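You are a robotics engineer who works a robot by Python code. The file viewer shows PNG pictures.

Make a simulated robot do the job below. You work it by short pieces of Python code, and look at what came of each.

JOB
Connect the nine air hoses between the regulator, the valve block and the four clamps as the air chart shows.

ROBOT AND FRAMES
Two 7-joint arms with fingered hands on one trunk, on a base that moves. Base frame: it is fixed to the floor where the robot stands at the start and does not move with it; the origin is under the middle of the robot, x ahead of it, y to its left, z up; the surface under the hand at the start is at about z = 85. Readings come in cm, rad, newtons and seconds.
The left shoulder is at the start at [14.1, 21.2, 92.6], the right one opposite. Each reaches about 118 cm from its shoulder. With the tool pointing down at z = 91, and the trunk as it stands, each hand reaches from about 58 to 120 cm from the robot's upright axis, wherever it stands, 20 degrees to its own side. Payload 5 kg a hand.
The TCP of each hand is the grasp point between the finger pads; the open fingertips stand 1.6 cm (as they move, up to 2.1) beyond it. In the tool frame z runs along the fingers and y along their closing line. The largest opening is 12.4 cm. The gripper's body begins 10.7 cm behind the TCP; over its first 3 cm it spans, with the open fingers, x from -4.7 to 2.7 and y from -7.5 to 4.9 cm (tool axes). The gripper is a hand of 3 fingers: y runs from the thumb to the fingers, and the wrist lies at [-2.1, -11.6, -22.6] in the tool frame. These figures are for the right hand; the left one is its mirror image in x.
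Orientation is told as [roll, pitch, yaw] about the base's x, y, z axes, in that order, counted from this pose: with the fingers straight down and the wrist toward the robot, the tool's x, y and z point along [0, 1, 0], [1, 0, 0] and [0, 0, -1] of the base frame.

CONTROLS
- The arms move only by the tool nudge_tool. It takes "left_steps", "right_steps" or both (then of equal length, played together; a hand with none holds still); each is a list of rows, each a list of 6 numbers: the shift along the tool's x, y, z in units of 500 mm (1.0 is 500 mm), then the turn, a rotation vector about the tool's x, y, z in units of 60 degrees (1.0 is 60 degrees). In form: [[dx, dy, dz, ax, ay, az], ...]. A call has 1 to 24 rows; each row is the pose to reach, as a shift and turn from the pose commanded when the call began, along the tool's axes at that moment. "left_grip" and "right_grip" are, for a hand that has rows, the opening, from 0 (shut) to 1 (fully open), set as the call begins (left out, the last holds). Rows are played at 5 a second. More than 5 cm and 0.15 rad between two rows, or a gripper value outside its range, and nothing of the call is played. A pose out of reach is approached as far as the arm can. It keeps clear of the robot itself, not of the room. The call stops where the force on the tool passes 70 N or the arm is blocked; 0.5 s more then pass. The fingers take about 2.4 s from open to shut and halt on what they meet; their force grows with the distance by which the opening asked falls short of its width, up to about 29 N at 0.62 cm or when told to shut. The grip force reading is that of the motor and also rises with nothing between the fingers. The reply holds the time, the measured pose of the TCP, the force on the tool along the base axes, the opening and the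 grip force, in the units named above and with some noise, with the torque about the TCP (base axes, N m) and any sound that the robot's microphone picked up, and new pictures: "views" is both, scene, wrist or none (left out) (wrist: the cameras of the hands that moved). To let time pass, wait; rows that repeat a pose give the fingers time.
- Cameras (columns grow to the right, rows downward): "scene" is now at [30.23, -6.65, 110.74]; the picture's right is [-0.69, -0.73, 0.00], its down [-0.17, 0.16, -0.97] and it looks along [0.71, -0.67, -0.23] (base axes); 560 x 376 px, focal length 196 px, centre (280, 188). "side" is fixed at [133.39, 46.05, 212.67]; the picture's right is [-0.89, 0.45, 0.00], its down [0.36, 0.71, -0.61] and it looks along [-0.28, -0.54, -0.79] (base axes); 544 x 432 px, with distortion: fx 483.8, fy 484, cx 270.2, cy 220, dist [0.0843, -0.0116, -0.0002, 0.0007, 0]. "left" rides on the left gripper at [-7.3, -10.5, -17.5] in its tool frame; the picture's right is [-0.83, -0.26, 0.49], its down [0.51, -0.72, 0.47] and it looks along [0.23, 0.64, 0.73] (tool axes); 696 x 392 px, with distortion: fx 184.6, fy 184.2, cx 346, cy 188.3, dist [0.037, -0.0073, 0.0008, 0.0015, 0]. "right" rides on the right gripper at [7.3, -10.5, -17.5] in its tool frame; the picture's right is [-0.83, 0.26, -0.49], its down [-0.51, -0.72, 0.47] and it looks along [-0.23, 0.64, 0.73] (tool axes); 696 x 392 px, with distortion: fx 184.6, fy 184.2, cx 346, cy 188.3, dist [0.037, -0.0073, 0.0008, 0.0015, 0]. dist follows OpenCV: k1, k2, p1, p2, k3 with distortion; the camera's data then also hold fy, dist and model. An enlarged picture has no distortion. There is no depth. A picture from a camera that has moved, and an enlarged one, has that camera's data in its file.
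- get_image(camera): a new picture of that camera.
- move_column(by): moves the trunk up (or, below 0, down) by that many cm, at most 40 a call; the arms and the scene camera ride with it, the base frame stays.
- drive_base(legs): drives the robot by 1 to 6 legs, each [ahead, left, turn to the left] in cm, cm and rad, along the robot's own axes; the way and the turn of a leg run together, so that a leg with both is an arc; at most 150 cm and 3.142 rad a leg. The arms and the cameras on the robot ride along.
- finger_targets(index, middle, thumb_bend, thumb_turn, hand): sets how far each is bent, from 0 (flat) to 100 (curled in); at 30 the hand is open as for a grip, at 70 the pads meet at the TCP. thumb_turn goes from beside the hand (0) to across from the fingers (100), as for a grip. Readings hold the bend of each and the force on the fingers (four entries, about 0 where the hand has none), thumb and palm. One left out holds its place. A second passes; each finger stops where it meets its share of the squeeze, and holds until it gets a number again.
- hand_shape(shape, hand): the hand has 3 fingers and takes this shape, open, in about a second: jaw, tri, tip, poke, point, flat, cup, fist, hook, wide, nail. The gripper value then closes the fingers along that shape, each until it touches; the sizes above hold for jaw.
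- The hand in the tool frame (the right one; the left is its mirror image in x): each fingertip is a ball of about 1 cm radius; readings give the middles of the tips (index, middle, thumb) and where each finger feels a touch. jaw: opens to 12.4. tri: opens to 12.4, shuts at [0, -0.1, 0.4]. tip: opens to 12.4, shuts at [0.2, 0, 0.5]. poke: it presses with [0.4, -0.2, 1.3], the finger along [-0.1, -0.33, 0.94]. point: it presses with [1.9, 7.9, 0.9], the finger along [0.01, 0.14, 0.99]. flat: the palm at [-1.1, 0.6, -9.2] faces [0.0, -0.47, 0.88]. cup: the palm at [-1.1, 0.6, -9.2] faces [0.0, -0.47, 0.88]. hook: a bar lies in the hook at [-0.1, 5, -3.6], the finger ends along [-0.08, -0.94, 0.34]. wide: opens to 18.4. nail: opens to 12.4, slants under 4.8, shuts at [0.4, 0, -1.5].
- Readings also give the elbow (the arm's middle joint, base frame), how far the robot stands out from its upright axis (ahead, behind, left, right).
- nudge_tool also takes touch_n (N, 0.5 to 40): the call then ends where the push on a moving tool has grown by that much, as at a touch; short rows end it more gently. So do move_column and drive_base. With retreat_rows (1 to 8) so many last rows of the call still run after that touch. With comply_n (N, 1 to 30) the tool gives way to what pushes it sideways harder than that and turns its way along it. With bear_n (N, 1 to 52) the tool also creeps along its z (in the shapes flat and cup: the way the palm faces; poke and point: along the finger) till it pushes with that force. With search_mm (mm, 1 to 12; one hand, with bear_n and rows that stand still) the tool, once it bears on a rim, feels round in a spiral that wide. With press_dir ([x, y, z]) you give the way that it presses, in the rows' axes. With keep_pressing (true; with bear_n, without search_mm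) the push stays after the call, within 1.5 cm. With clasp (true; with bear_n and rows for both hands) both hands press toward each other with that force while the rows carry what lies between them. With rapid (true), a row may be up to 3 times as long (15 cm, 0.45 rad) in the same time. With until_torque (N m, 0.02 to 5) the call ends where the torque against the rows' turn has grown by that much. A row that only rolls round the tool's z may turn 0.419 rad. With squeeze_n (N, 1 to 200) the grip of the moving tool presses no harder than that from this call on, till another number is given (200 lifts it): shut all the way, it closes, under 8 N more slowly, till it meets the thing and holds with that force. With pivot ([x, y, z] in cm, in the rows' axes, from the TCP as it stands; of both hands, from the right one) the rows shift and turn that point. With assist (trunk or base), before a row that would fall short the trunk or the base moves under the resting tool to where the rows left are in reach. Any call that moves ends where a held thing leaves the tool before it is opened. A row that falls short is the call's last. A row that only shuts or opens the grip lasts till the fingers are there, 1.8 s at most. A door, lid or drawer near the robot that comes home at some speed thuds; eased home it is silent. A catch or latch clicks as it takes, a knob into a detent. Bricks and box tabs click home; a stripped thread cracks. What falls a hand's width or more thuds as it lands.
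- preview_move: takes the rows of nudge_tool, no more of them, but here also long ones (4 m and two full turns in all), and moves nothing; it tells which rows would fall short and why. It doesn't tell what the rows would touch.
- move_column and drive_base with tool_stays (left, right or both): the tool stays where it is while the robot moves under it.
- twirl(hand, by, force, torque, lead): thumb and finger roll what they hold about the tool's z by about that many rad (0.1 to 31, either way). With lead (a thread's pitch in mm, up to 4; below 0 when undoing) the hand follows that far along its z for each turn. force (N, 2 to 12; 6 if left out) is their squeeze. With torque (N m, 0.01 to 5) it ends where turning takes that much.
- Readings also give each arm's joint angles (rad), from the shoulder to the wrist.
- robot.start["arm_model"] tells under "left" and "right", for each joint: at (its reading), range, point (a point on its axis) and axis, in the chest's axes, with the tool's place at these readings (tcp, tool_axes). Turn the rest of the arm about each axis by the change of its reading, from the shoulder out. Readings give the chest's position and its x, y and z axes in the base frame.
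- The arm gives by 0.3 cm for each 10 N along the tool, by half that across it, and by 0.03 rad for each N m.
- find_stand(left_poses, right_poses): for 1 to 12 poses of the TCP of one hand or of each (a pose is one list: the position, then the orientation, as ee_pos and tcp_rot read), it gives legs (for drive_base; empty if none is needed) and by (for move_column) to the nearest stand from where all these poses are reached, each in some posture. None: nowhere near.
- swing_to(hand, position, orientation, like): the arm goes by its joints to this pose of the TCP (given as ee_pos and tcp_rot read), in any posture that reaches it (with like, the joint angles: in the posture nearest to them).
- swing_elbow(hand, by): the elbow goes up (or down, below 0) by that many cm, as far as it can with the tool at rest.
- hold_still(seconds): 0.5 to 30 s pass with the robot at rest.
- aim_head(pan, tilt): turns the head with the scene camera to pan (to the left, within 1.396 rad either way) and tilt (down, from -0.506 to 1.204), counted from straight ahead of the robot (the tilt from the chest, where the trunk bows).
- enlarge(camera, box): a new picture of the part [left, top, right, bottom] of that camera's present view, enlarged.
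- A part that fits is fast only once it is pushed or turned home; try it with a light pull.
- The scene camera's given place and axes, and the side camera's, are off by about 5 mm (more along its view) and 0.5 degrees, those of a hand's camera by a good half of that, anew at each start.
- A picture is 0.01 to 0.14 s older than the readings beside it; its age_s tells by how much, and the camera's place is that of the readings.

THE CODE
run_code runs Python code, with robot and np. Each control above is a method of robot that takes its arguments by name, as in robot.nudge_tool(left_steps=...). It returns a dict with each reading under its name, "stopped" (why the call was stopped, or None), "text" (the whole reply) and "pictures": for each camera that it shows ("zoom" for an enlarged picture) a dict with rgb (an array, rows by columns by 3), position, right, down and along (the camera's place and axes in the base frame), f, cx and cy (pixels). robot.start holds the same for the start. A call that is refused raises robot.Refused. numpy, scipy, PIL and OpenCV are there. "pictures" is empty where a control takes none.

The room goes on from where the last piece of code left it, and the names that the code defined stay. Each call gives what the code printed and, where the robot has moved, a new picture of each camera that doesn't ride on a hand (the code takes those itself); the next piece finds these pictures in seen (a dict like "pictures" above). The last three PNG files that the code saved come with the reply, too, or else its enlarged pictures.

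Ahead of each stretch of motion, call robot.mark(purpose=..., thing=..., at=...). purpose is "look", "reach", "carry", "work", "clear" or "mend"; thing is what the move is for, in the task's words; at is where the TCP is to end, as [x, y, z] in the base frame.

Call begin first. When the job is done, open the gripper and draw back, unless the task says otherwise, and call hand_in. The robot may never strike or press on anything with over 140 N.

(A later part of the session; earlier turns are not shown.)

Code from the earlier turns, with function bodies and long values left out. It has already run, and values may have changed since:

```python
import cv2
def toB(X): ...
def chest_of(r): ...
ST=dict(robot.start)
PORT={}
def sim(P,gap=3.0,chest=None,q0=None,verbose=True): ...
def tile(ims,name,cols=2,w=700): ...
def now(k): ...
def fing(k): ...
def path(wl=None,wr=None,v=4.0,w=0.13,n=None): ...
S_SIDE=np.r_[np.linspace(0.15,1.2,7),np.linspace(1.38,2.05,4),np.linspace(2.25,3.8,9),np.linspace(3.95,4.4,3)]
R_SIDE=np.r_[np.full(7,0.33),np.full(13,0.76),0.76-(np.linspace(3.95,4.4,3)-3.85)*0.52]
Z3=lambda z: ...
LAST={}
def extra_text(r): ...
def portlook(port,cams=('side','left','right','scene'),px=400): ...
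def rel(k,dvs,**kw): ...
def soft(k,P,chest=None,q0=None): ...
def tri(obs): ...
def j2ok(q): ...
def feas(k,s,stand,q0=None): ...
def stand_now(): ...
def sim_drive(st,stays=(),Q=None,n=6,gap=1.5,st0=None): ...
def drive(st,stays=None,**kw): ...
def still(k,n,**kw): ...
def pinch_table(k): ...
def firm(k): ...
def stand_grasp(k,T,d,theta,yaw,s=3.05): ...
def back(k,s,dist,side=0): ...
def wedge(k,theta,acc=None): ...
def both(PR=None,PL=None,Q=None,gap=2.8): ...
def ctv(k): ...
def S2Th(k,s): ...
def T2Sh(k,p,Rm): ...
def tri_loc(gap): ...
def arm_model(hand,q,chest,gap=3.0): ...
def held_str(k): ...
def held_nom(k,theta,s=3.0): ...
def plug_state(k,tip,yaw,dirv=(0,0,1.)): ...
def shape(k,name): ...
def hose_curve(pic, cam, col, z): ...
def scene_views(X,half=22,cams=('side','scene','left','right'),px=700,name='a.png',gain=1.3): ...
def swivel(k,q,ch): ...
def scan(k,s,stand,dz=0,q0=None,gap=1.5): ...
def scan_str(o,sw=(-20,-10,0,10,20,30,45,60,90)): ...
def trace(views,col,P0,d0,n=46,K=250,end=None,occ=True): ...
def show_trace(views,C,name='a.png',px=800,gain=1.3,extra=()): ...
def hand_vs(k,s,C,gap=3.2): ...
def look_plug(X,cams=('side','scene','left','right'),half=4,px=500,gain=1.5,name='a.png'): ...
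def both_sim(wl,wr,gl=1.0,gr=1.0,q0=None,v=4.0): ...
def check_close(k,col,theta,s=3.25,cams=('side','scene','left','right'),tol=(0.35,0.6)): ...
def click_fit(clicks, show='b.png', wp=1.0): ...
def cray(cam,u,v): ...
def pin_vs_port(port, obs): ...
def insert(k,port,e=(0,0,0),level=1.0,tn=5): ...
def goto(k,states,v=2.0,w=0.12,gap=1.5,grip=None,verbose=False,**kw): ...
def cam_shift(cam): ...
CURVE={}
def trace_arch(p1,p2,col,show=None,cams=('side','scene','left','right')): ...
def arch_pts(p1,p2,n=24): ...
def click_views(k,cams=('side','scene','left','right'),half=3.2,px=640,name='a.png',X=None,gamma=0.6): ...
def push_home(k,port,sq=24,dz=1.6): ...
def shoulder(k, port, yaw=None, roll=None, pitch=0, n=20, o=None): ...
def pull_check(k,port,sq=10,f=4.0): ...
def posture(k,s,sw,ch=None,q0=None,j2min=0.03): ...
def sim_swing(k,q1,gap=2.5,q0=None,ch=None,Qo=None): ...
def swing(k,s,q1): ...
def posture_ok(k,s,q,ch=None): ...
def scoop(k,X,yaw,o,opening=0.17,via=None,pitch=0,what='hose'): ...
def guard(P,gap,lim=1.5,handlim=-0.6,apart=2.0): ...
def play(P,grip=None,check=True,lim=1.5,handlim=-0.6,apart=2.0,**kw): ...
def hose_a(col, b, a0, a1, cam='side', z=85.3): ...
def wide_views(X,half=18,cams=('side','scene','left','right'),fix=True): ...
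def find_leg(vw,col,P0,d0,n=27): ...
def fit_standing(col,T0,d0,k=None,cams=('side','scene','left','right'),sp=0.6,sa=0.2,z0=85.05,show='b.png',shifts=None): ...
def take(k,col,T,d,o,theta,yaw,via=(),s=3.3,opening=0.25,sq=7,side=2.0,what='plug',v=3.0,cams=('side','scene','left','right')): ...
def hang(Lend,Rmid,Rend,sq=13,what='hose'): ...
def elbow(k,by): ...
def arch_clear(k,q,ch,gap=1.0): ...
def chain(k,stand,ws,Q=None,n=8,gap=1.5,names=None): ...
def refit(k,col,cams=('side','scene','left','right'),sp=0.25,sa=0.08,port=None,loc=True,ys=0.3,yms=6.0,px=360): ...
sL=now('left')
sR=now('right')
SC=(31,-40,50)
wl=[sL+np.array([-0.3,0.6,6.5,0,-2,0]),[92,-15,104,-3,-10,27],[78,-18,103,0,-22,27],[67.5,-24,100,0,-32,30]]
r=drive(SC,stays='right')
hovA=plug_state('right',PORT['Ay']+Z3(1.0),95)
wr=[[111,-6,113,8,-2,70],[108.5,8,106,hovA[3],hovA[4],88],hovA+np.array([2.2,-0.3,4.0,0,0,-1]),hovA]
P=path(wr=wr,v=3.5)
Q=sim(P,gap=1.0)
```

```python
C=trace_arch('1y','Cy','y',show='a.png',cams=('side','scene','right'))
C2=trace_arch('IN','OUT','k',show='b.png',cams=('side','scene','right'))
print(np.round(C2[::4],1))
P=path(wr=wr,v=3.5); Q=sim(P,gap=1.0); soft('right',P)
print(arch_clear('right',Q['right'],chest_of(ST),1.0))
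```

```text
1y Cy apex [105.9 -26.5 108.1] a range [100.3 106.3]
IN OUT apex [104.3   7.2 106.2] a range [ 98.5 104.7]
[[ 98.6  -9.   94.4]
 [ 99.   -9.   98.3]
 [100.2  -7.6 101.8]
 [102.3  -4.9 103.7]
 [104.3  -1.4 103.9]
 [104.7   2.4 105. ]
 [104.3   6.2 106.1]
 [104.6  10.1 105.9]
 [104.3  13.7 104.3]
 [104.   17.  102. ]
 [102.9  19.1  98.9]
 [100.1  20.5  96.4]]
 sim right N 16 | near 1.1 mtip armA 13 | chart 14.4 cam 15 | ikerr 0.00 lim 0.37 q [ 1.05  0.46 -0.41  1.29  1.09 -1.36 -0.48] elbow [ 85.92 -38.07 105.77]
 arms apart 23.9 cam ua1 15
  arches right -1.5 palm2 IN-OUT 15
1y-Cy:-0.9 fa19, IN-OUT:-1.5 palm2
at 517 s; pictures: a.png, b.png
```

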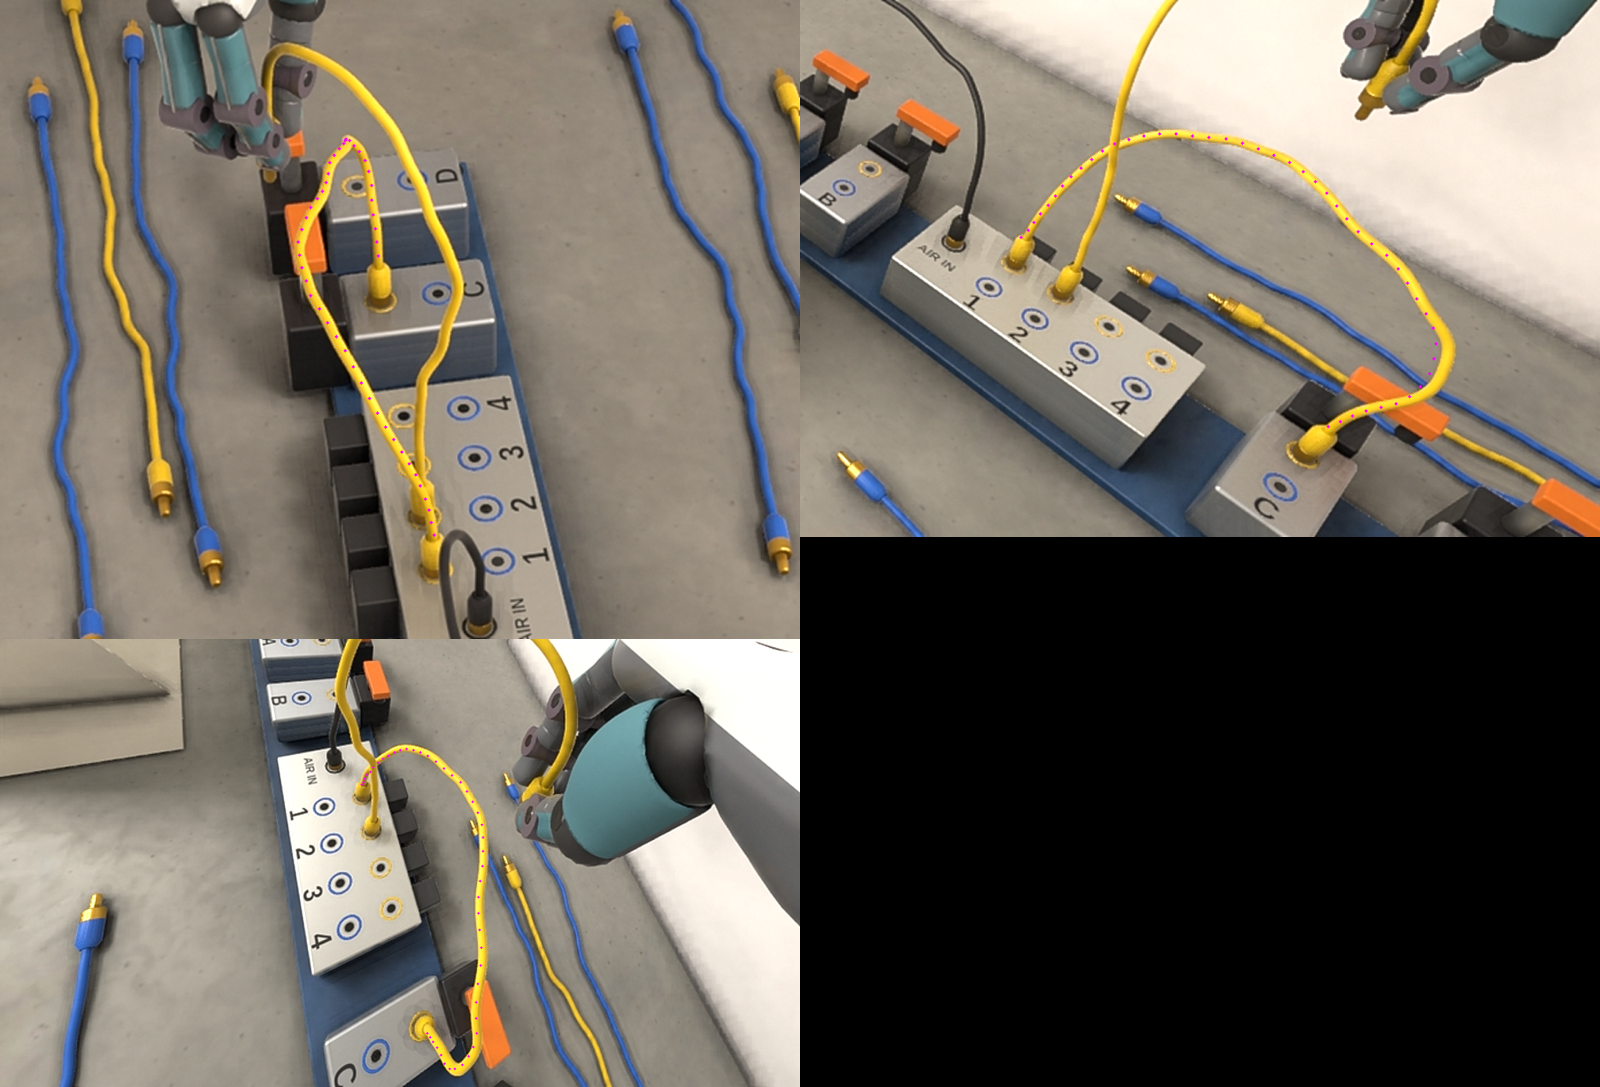

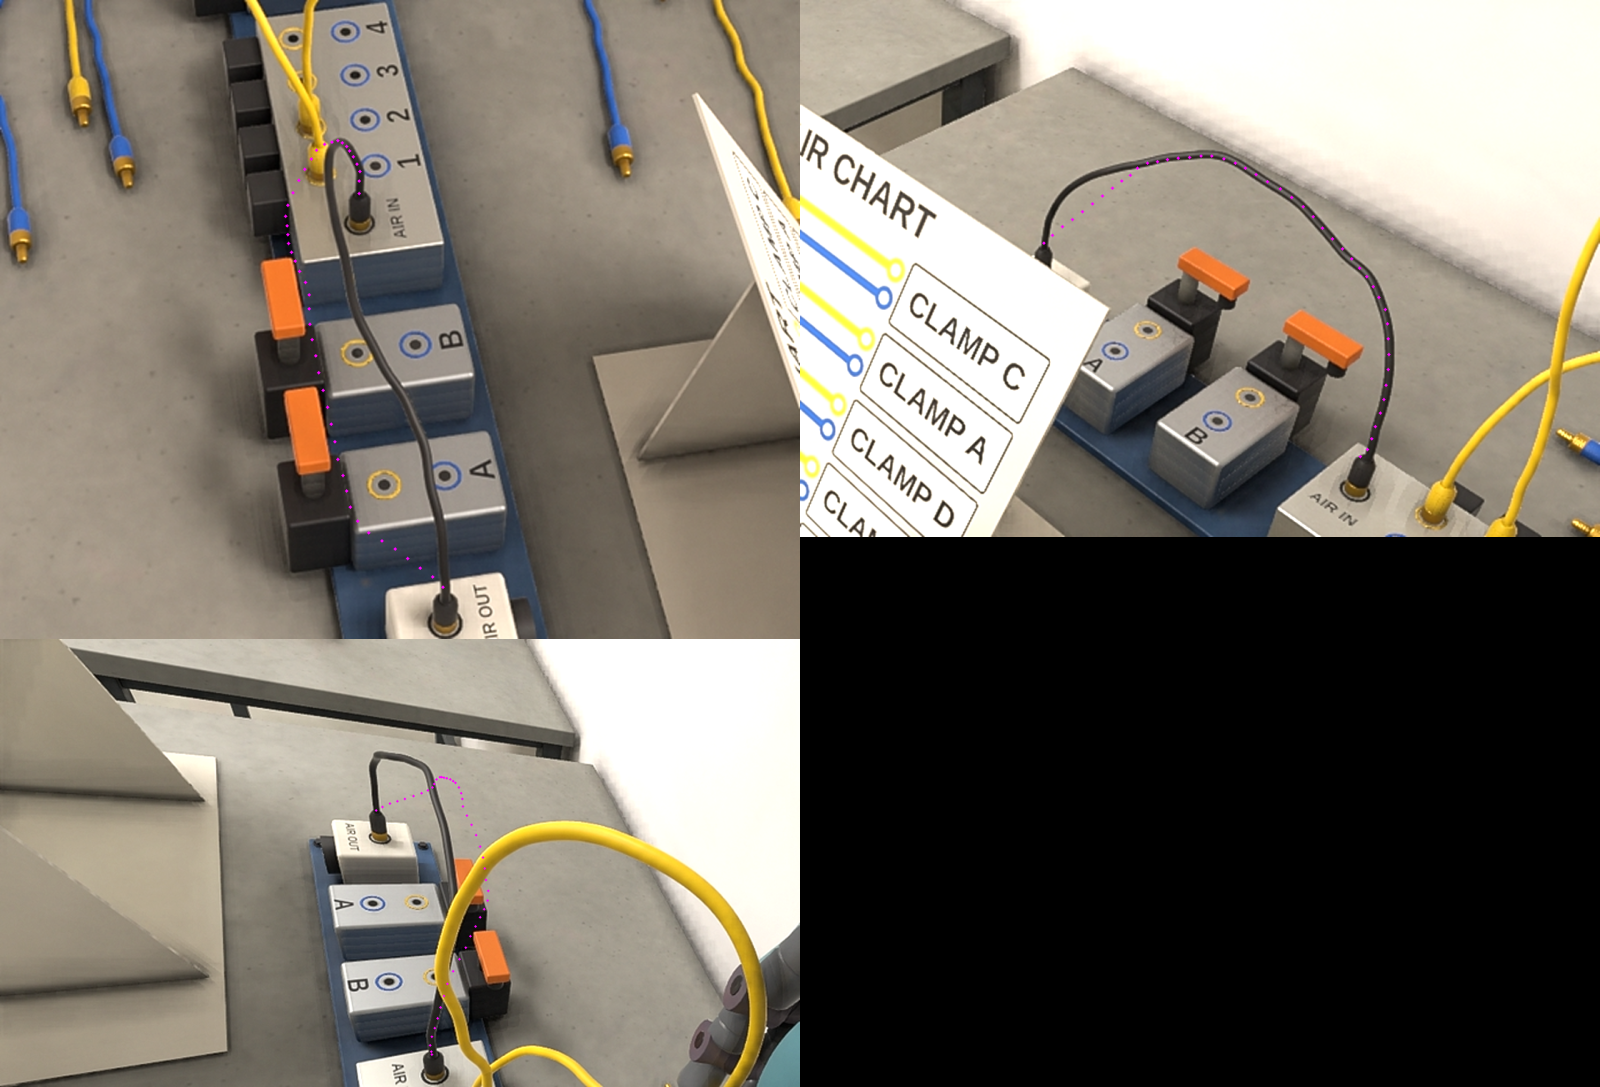

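```python
Cb_=trace_arch('OUT','IN','k',show='b.png',cams=('side','scene','right')); print(np.round(Cb_[::5],1)); 
wr=[[108,-10,116.5,8,-2,68],[99,2,114.5,8,-2,84],[95.5,10,104,8,-2,93],hovA+np.array([-1.8,-0.2,1.5,0,0,0]),hovA]
CURVE[('IN','OUT')]=CURVE.pop(('OUT','IN'))[::-1]
P=path(wr=wr,v=3.5); Q=sim(P,gap=1.0); soft('right',P)
print(arch_clear('right',Q['right'],chest_of(ST),1.0))
q=chain('right',stand_now(),wr)
```

```text
OUT IN apex [102.1   6.  107.7] a range [ 98.6 102.4]
[[ 98.8  21.5  94.4]
 [ 99.1  20.4  99.2]
 [ 99.3  17.4 103.1]
 [100.8  13.4 105.8]
 [102.3   9.  107.4]
 [102.2   4.  107.6]
 [101.9  -0.7 106.3]
 [101.4  -5.3 104.5]
 [100.   -8.2 100.7]
 [ 98.7  -9.3  96.1]]
 sim right N 18 | near 1.6 mtip armA 17 | chart 12.6 cam 14 | ikerr 0.00 lim 0.37 q [ 1.06  0.47 -0.43  1.29  1.11 -1.35 -0.47] elbow [ 86.21 -38.32 106.04]
 arms apart 24.1 wr1 ua2 16
  arches right -2.5 palm2 IN-OUT 16
1y-Cy:-0.9 fa19, IN-OUT:-2.3 palm2
   r [108 -10 116   8  -2  68] near 11.1 el2 blkD | chart 27.6 | e0.0 lim0.38 q [ 0.97  0.81  1.74 -1.61] el [ 91 -54 111] 
   r [ 99   2 114   8  -2  84] near 10.3 el2 blkD | chart 16.6 | e0.0 lim0.40 q [ 1.09  0.62  1.68 -1.61] el [ 90 -44 110] 
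   r [ 96  10 104   8  -2  93] near 8.6 el2 blkC | chart 13.2 | e0.0 lim0.42 q [ 1.06  0.49  1.52 -1.47] el [ 87 -39 107] 
   r [99 11 97  8 -2 95] near 3.4 mtip armA | chart 12.9 | e0.0 lim0.55 q [ 1.05  0.47  1.35 -1.38] el [ 86 -39 106] 1y-Cy:0.3 fa19, IN-OUT:-1.7 palm1
   r [100  11  96   8  -2  95] near 1.7 mtip armA | chart 13.2 | e0.0 lim0.63 q [ 1.06  0.46  1.29 -1.36] el [ 86 -38 106] 1y-Cy:-0.9 fa19, IN-OUT:-2.3 palm2
at 517 s; pictures: b.png
```

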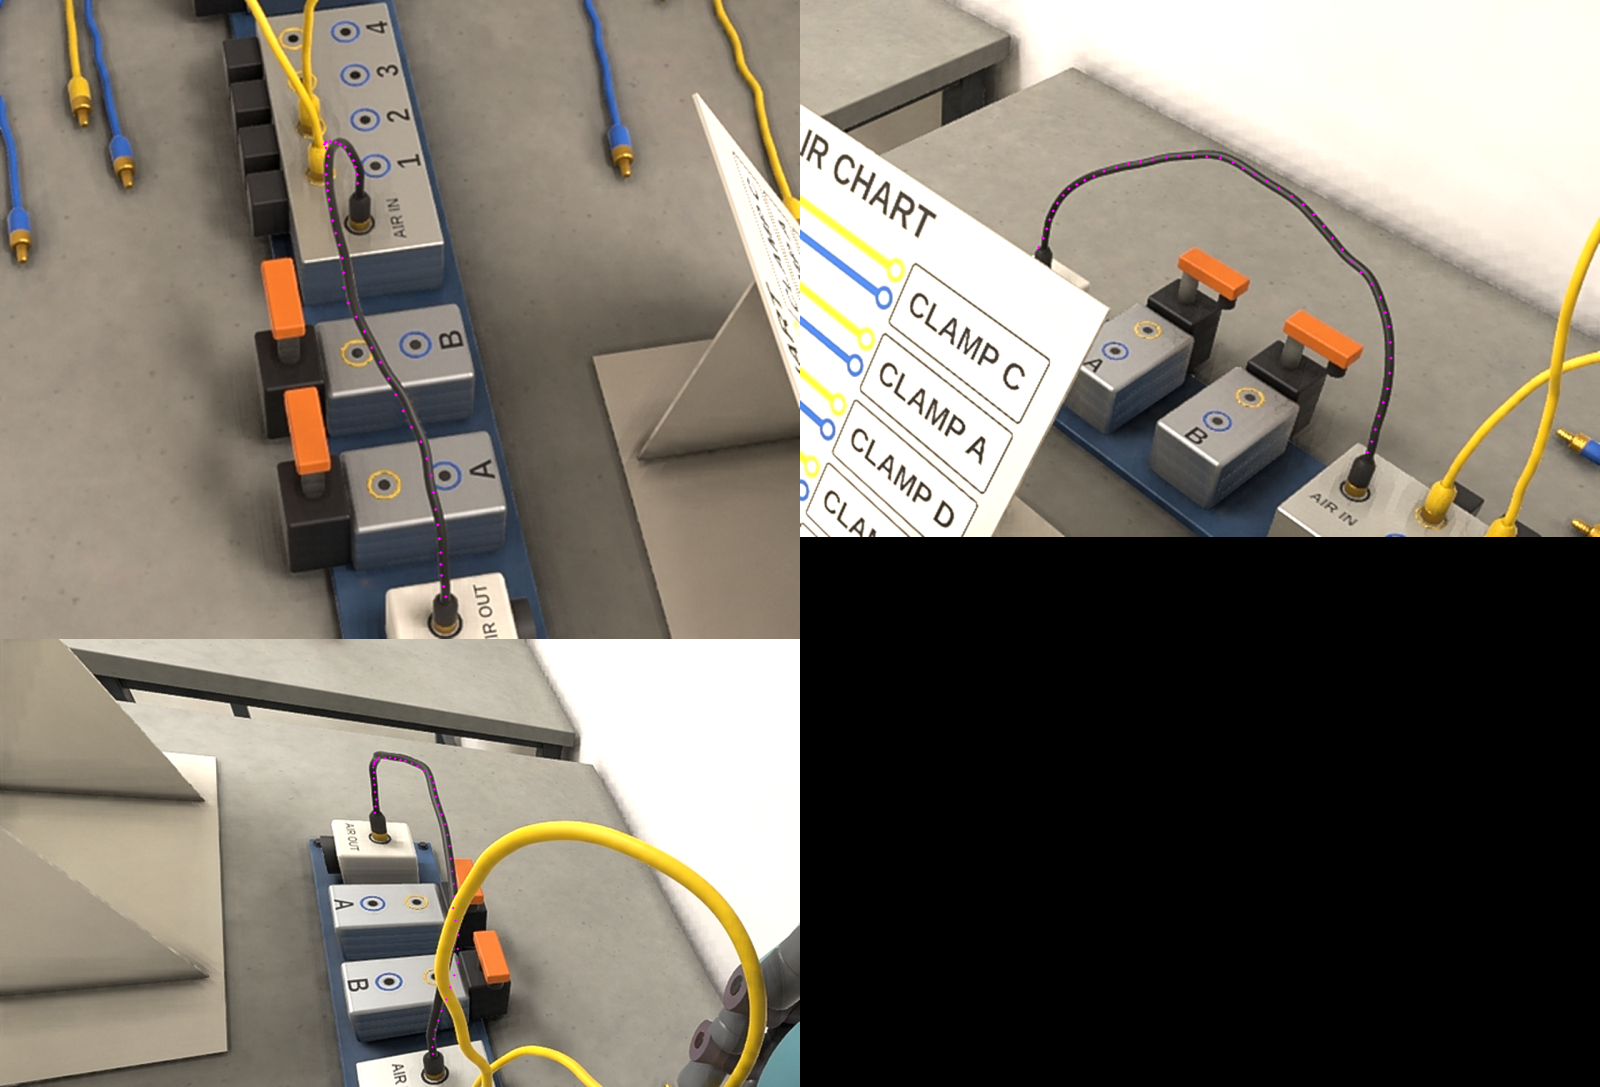

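```python
wr=[[108,-10,116.5,8,-2,68],[99.5,2,114.5,8,-2,84],[96,10,104,8,-2,93],hovA+np.array([-1.8,-0.2,1.5,0,0,0]),hovA]
P=path(wr=wr,v=3.5)
robot.mark(purpose='carry',thing='yellow hose plug to clamp A',at=S2Th('right',hovA)[0].tolist())
r=play(P); print(extra_text(r)); fing('right'); print(ST['right_joint angles'],toB(ST['right_elbow']))
click_views('right')
```

```text
stops so far: 1
right S [100.53  11.4   95.64   7.73  -2.35  95.1 ] gap 0.01 grip 9.5 tips [1.28, 1.09, 0.68] [-0.11, -1.23, 0.39] ff 7.3 9.1 touch [[0.71, 0.62, 0.56], [-0.57, 0.66, 1.05], [-0.07, -0.39, 0.47]] F [-0.3, -0.7, -0.6]
[1.061, 0.463, -0.422, 1.283, 1.103, -1.356, -0.475] [ 86.07 -38.4  105.99]
right ports ['By'] shift [-0.12  0.35  0.  ] | vs cmd [-0.17  0.15  0.13]
left ports [] shift [0. 0. 0.] | vs cmd [ 0.1 -0.3  0. ]
scene ports ['By', 'Bb', 'Ay', 'Ab', '4y', '4b', '3y', '3b', '2b', '1b'] shift [-0.1   0.52 -0.13]
['side', 'scene', 'left', 'right']
at 521 s; pictures: scene, side, a.png
```

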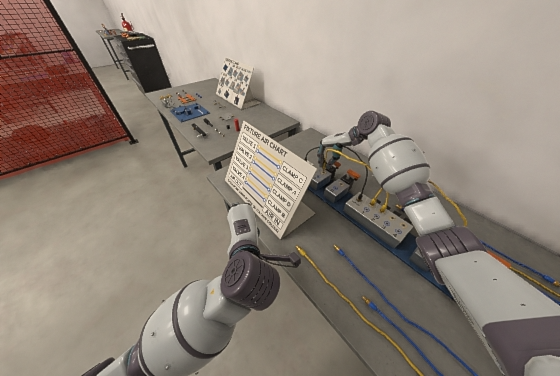

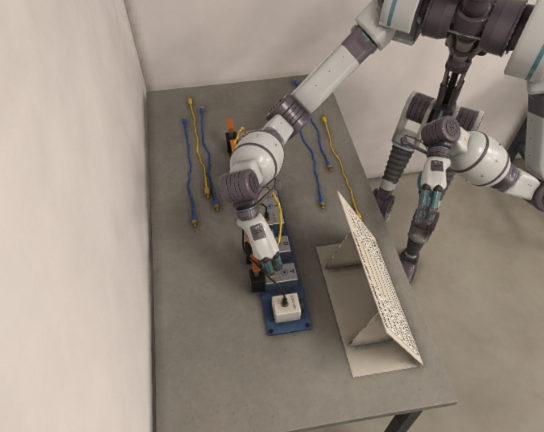

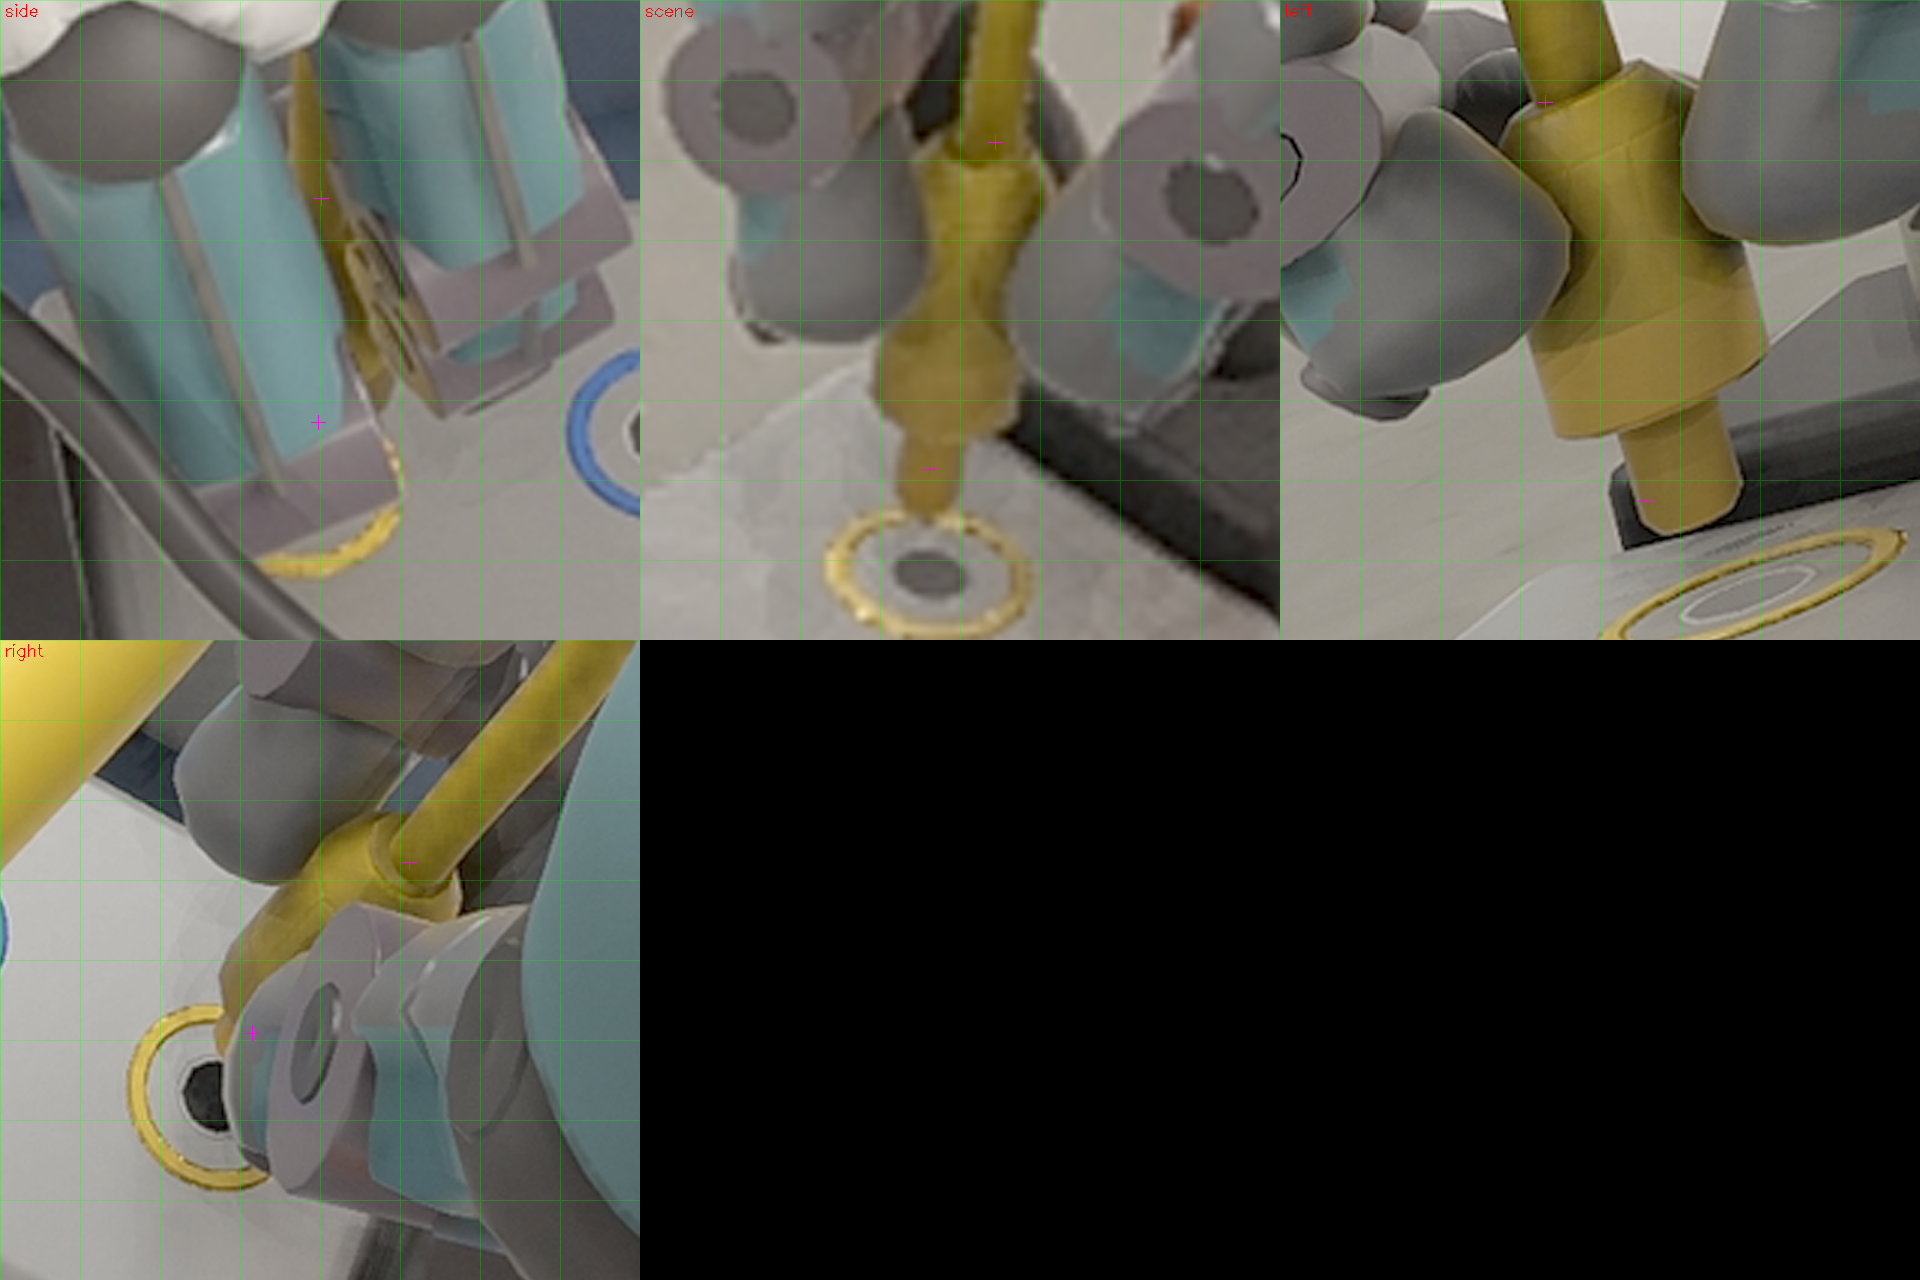

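```python
X=pin_vs_port('Ay',[('scene',(288,490),(290,573)),('right',(249,402),(219,457)),('left',(403,490),(468,594))])
click_fit([('scene',4.5,352,142),('scene',0.3,288,490),('right',4.5,412,215),('right',0.3,249,402)],show=None)
print(LAST['right'][0]-PORT['Ay'])
```

```text
scene port off [ 1. -3.]
   right port off [ 4. -2.]
   left port off [ 41. -25.]
ball - port [-0.2   0.11  1.26] miss [0.08, 0.05, 0.09]
right tip [100.48  11.54  92.15] dir [0.   0.05 1.  ] elev 87.1 az 86.7 | in hand: theta 82.7 yawmis 5.1 pinch at 3.52 offset [-0.18  0.15 -0.01] | miss [0.08, 0.11, 0.02, 0.02]
[-0.15  0.08  1.01]
at 521 s; pictures: none, as the robot has not moved
```

```python
T,d,pose=LAST['right']; LAST['right']=(PORT['Ay']+np.array([-0.16,0.09,0.97]),d,pose)
dep=insert('right','Ay',tn=4,level=0.8)
tile(portlook('Ay'),'a.png',cols=4,w=400)
```

```text
STOPPED stopped in row 9 (right hand): the force on the tool changed by as much as was asked; the commanded pose now lies on the row's line, as far along as the tool got
right S [100.93  11.17  94.23   7.68  -4.41  95.04] gap 0.01 grip 8.6 tips [1.27, 1.06, 0.48] [-0.08, -1.33, 0.38] ff 9.3 9.8 touch [[0.83, 0.71, 0.44], [-0.6, 0.6, 1.25], [-0.03, -0.37, 0.47]] F [1.2, 0.8, -1.7]
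depth by the hand 0.45 stops so far: 1 | stopped in row 9 (right hand): the force o
at 524 s; pictures: scene, side, a.png
```

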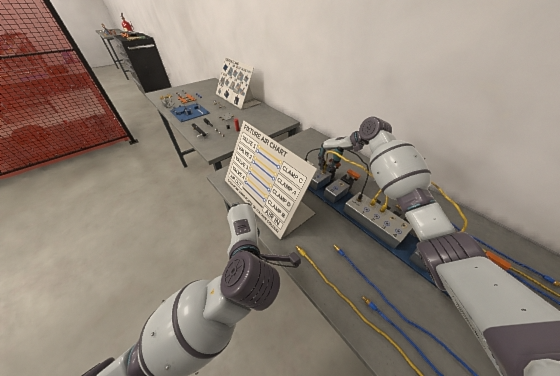

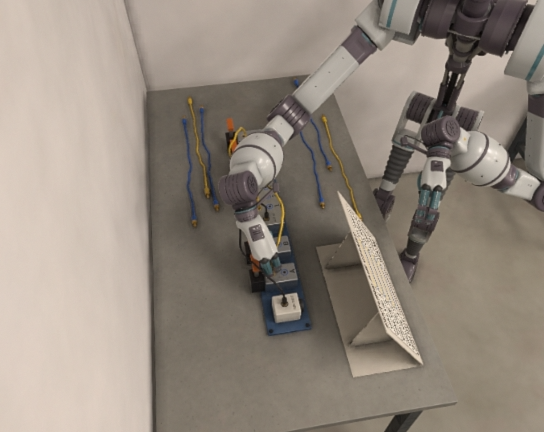

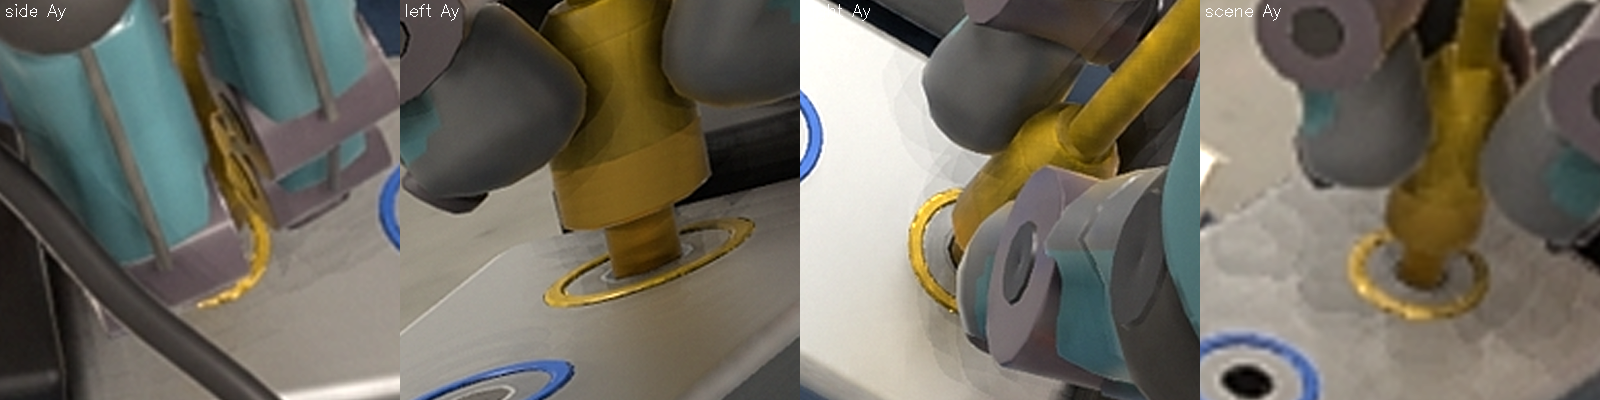

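```python
ok=shoulder('right','Ay'); print(ok)
tile(portlook('Ay'),'a.png',cols=4,w=400)
```

```text
right ports ['By', 'Bb', 'Ab'] shift [-0.13  0.28 -0.07] | vs cmd [-0.36  0.13 -0.01]
right S [100.49  11.14  95.69   2.75  -0.23  95.04] gap 1.37 grip 0.1 tips [1.19, 1.64, 0.55] [-0.01, -1.67, 0.43] ff 0.1 0.0 touch None F [0.2, -0.2, 0.6]
  > stops so far: 1
right S [100.61  11.15  95.63   2.98  -0.23  95.1 ] gap 0.0 grip 4.1 tips [1.35, 0.4, 0.51] [0.01, -0.9, 0.53] ff 0.0 0.0 touch None F [-0.3, 0.29, 0.26]
press stops so far: 1
right S [100.51  11.35  92.53   2.69  -0.46  95.1 ] gap 0.0 grip 13.9 tips [1.19, 0.32, 0.55] [0.06, -0.6, 0.37] ff 0.0 0.1 touch None F [0.25, 0.19, 0.89]
press stops so far: 1
right S [100.5   11.36  92.51   2.41  -0.57  95.04] gap 0.0 grip 14.0 tips [1.19, 0.32, 0.55] [0.06, -0.6, 0.37] ff 0.0 32.6 touch [None, None, [0.26, -0.74, 1.13]] F [0.86, -1.07, 15.23]
press stops so far: 1
right S [100.5   11.35  92.51   2.41  -0.46  95.04] gap 0.0 grip 14.1 tips [1.19, 0.32, 0.55] [0.06, -0.6, 0.37] ff 0.0 35.5 touch [None, None, [0.18, -0.74, 1.09]] F [1.27, -1.98, 24.72]
False
at 529 s; pictures: scene, side, a.png
```

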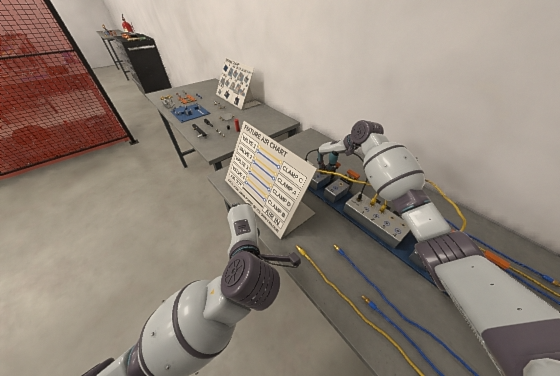

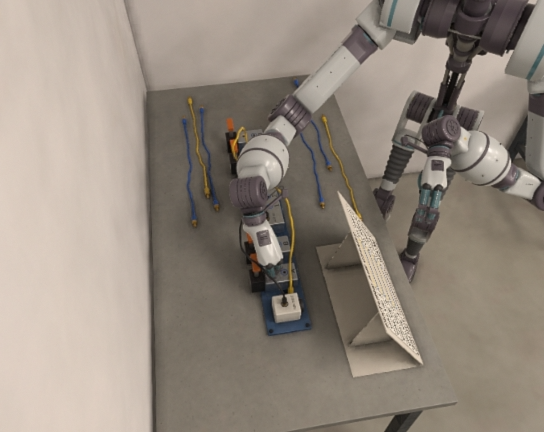

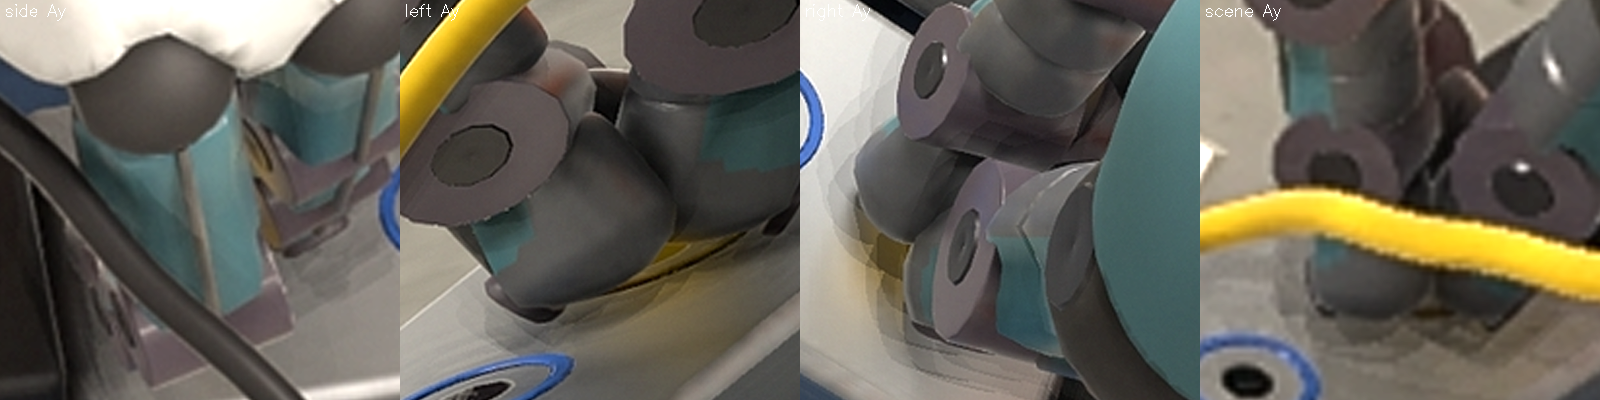

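```python
vw=wide_views(np.array([97,8,95.]),20)
tile([np.ascontiguousarray(np.clip(cv2.resize(np.asarray(z['rgb']),None,fx=2,fy=2,interpolation=cv2.INTER_CUBIC)*1.2,0,255).astype(np.uint8)) for c,z in vw],'a.png',cols=2,w=950); print([c for c,z in vw])
```

```text
['side', 'scene', 'left', 'right']
at 529 s; pictures: a.png
```

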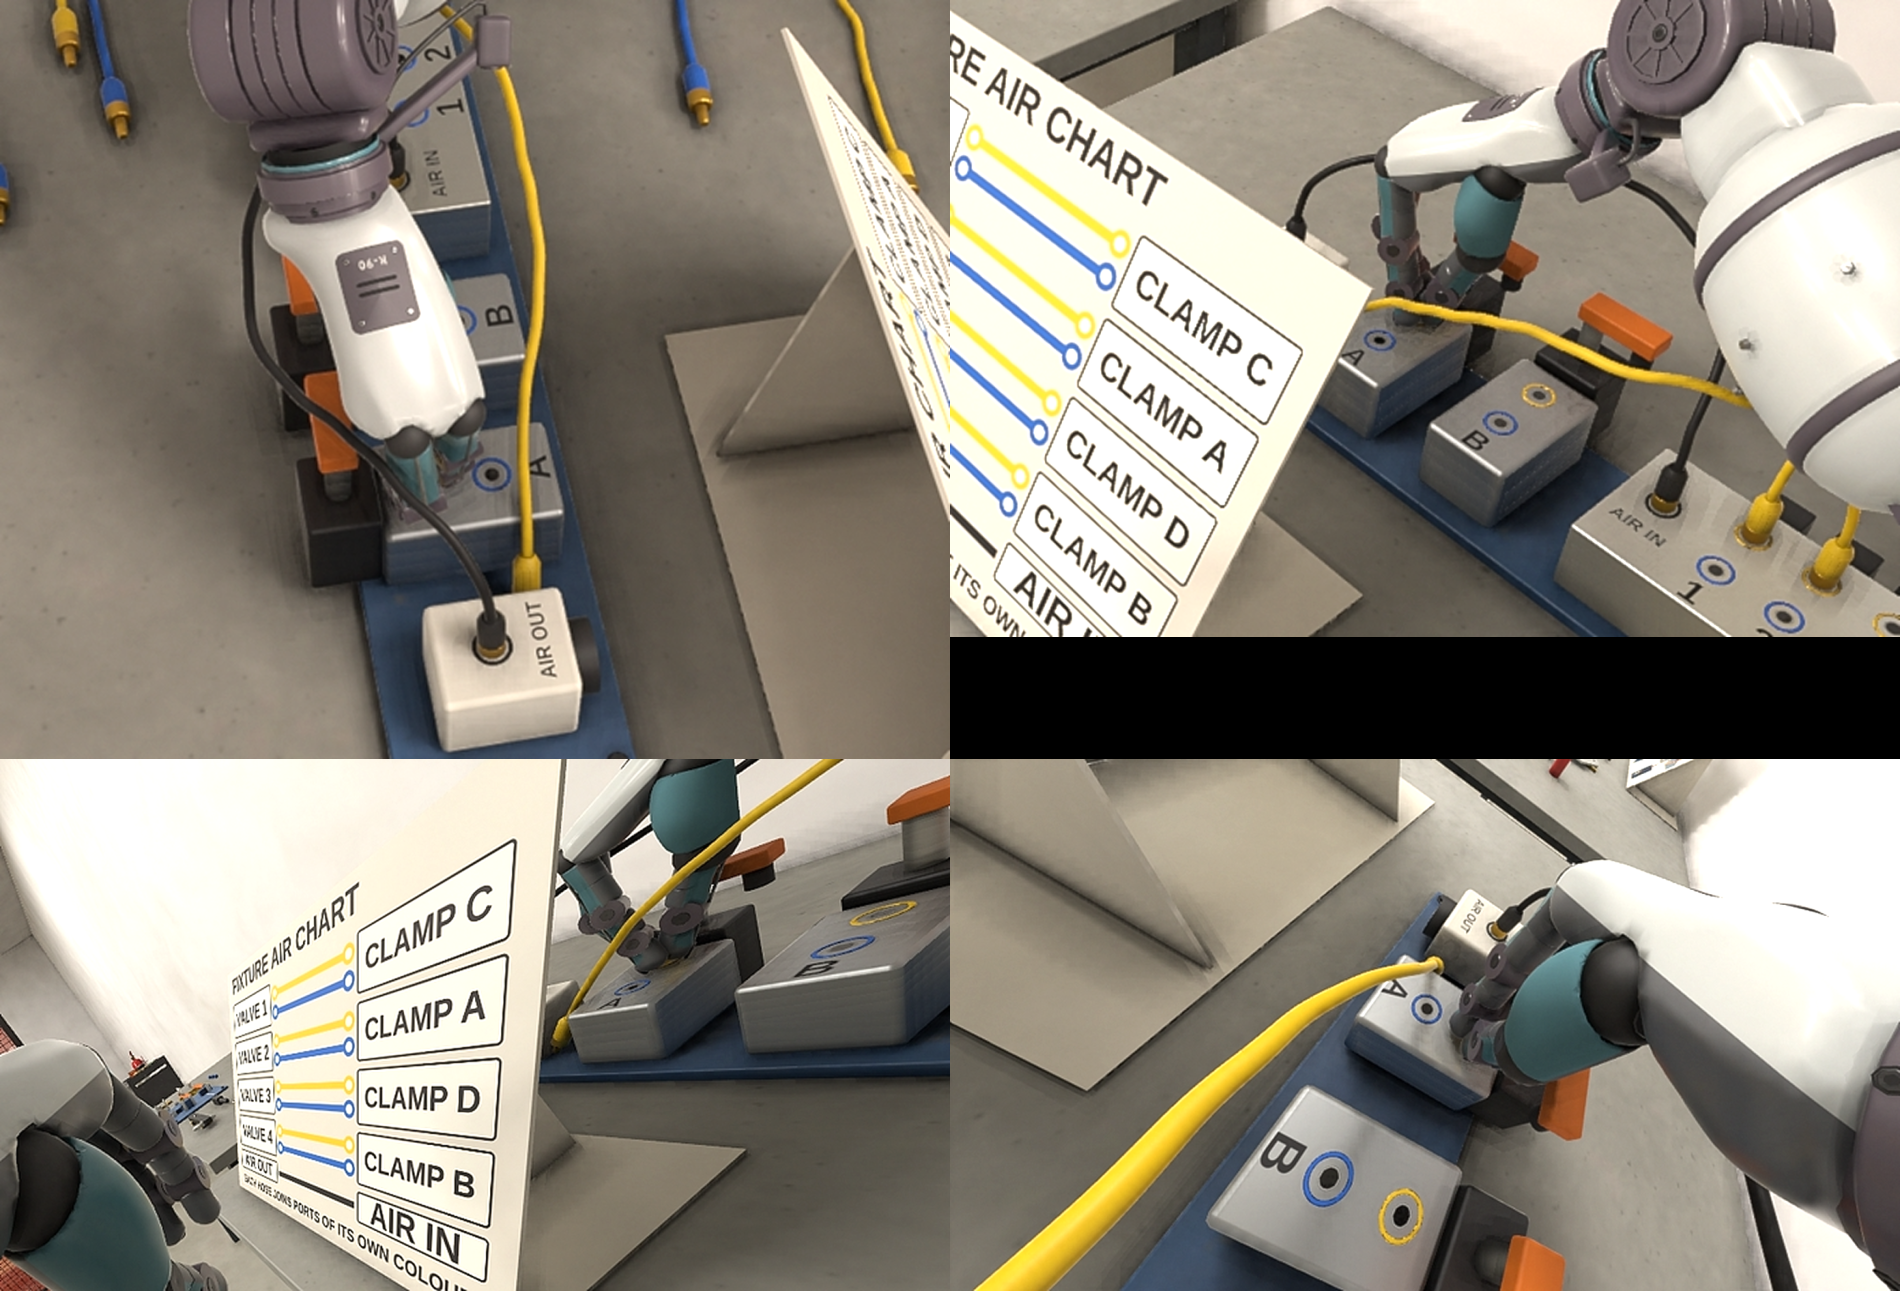

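```python
sR=now('right')
wr=[sR+np.array([-0.2,0,4,0,0,0]),[99.5,10,111,5,-2,92]]
P=path(wr=wr,v=3.0); Q=sim(P,gap=1.0); soft('right',P)
robot.mark(purpose='mend',thing='yellow hose plug that sprang out of clamp A',at=S2Th('right',wr[-1])[0].tolist())
r=play(P,grip={'right':0.15}); print(extra_text(r)); fing('right')
def wideshow(X,half,cams=('side','scene','left','right'),name='a.png',w=950,gain=1.2):
    vw=wide_views(np.array(X,float),half,cams)
    tile([np.ascontiguousarray(np.clip(cv2.resize(np.asarray(z['rgb']),None,fx=2,fy=2,interpolation=cv2.INTER_CUBIC)*gain,0,255).astype(np.uint8)) for c,z in vw],name,cols=2,w=w); print([c for c,z in vw]); return vw
vw=wideshow([97,2,98],22)
print(np.round(S_SIDE,2),np.round(R_SIDE,2))
```

```text
sim right N 8 | near 0.9 mtip postA 0 | chart 12.1 cam 0 | ikerr 0.00 lim 0.47 q [ 1.18  0.51 -0.4   1.46  1.08 -1.53 -0.26] elbow [ 88.92 -37.64 110.97]
 arms apart 24.1 wr1 ua2 0
  arches right -3.3 palm3 IN-OUT 0
stops so far: 1
right S [ 99.65  10.   109.64   5.16  -1.83  92.23] gap 1.88 grip 0.1 tips [1.16, 1.93, 0.4] [0.04, -2.02, 0.26] ff 0.1 0.0 touch None F [0.2, -0.7, -0.4]
['side', 'scene', 'left', 'right']
[0.15 0.32 0.5  0.68 0.85 1.03 1.2  1.38 1.6  1.83 2.05 2.25 2.44 2.64 2.83 3.02 3.22 3.41 3.61 3.8  3.95 4.18 4.4 ] [0.33 0.33 0.33 0.33 0.33 0.33 0.33 0.76 0.76 0.76 0.76 0.76 0.76 0.76 0.76 0.76 0.76 0.76 0.76 0.76 0.71 0.59 0.47]
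at 532 s; pictures: scene, side, a.png
```

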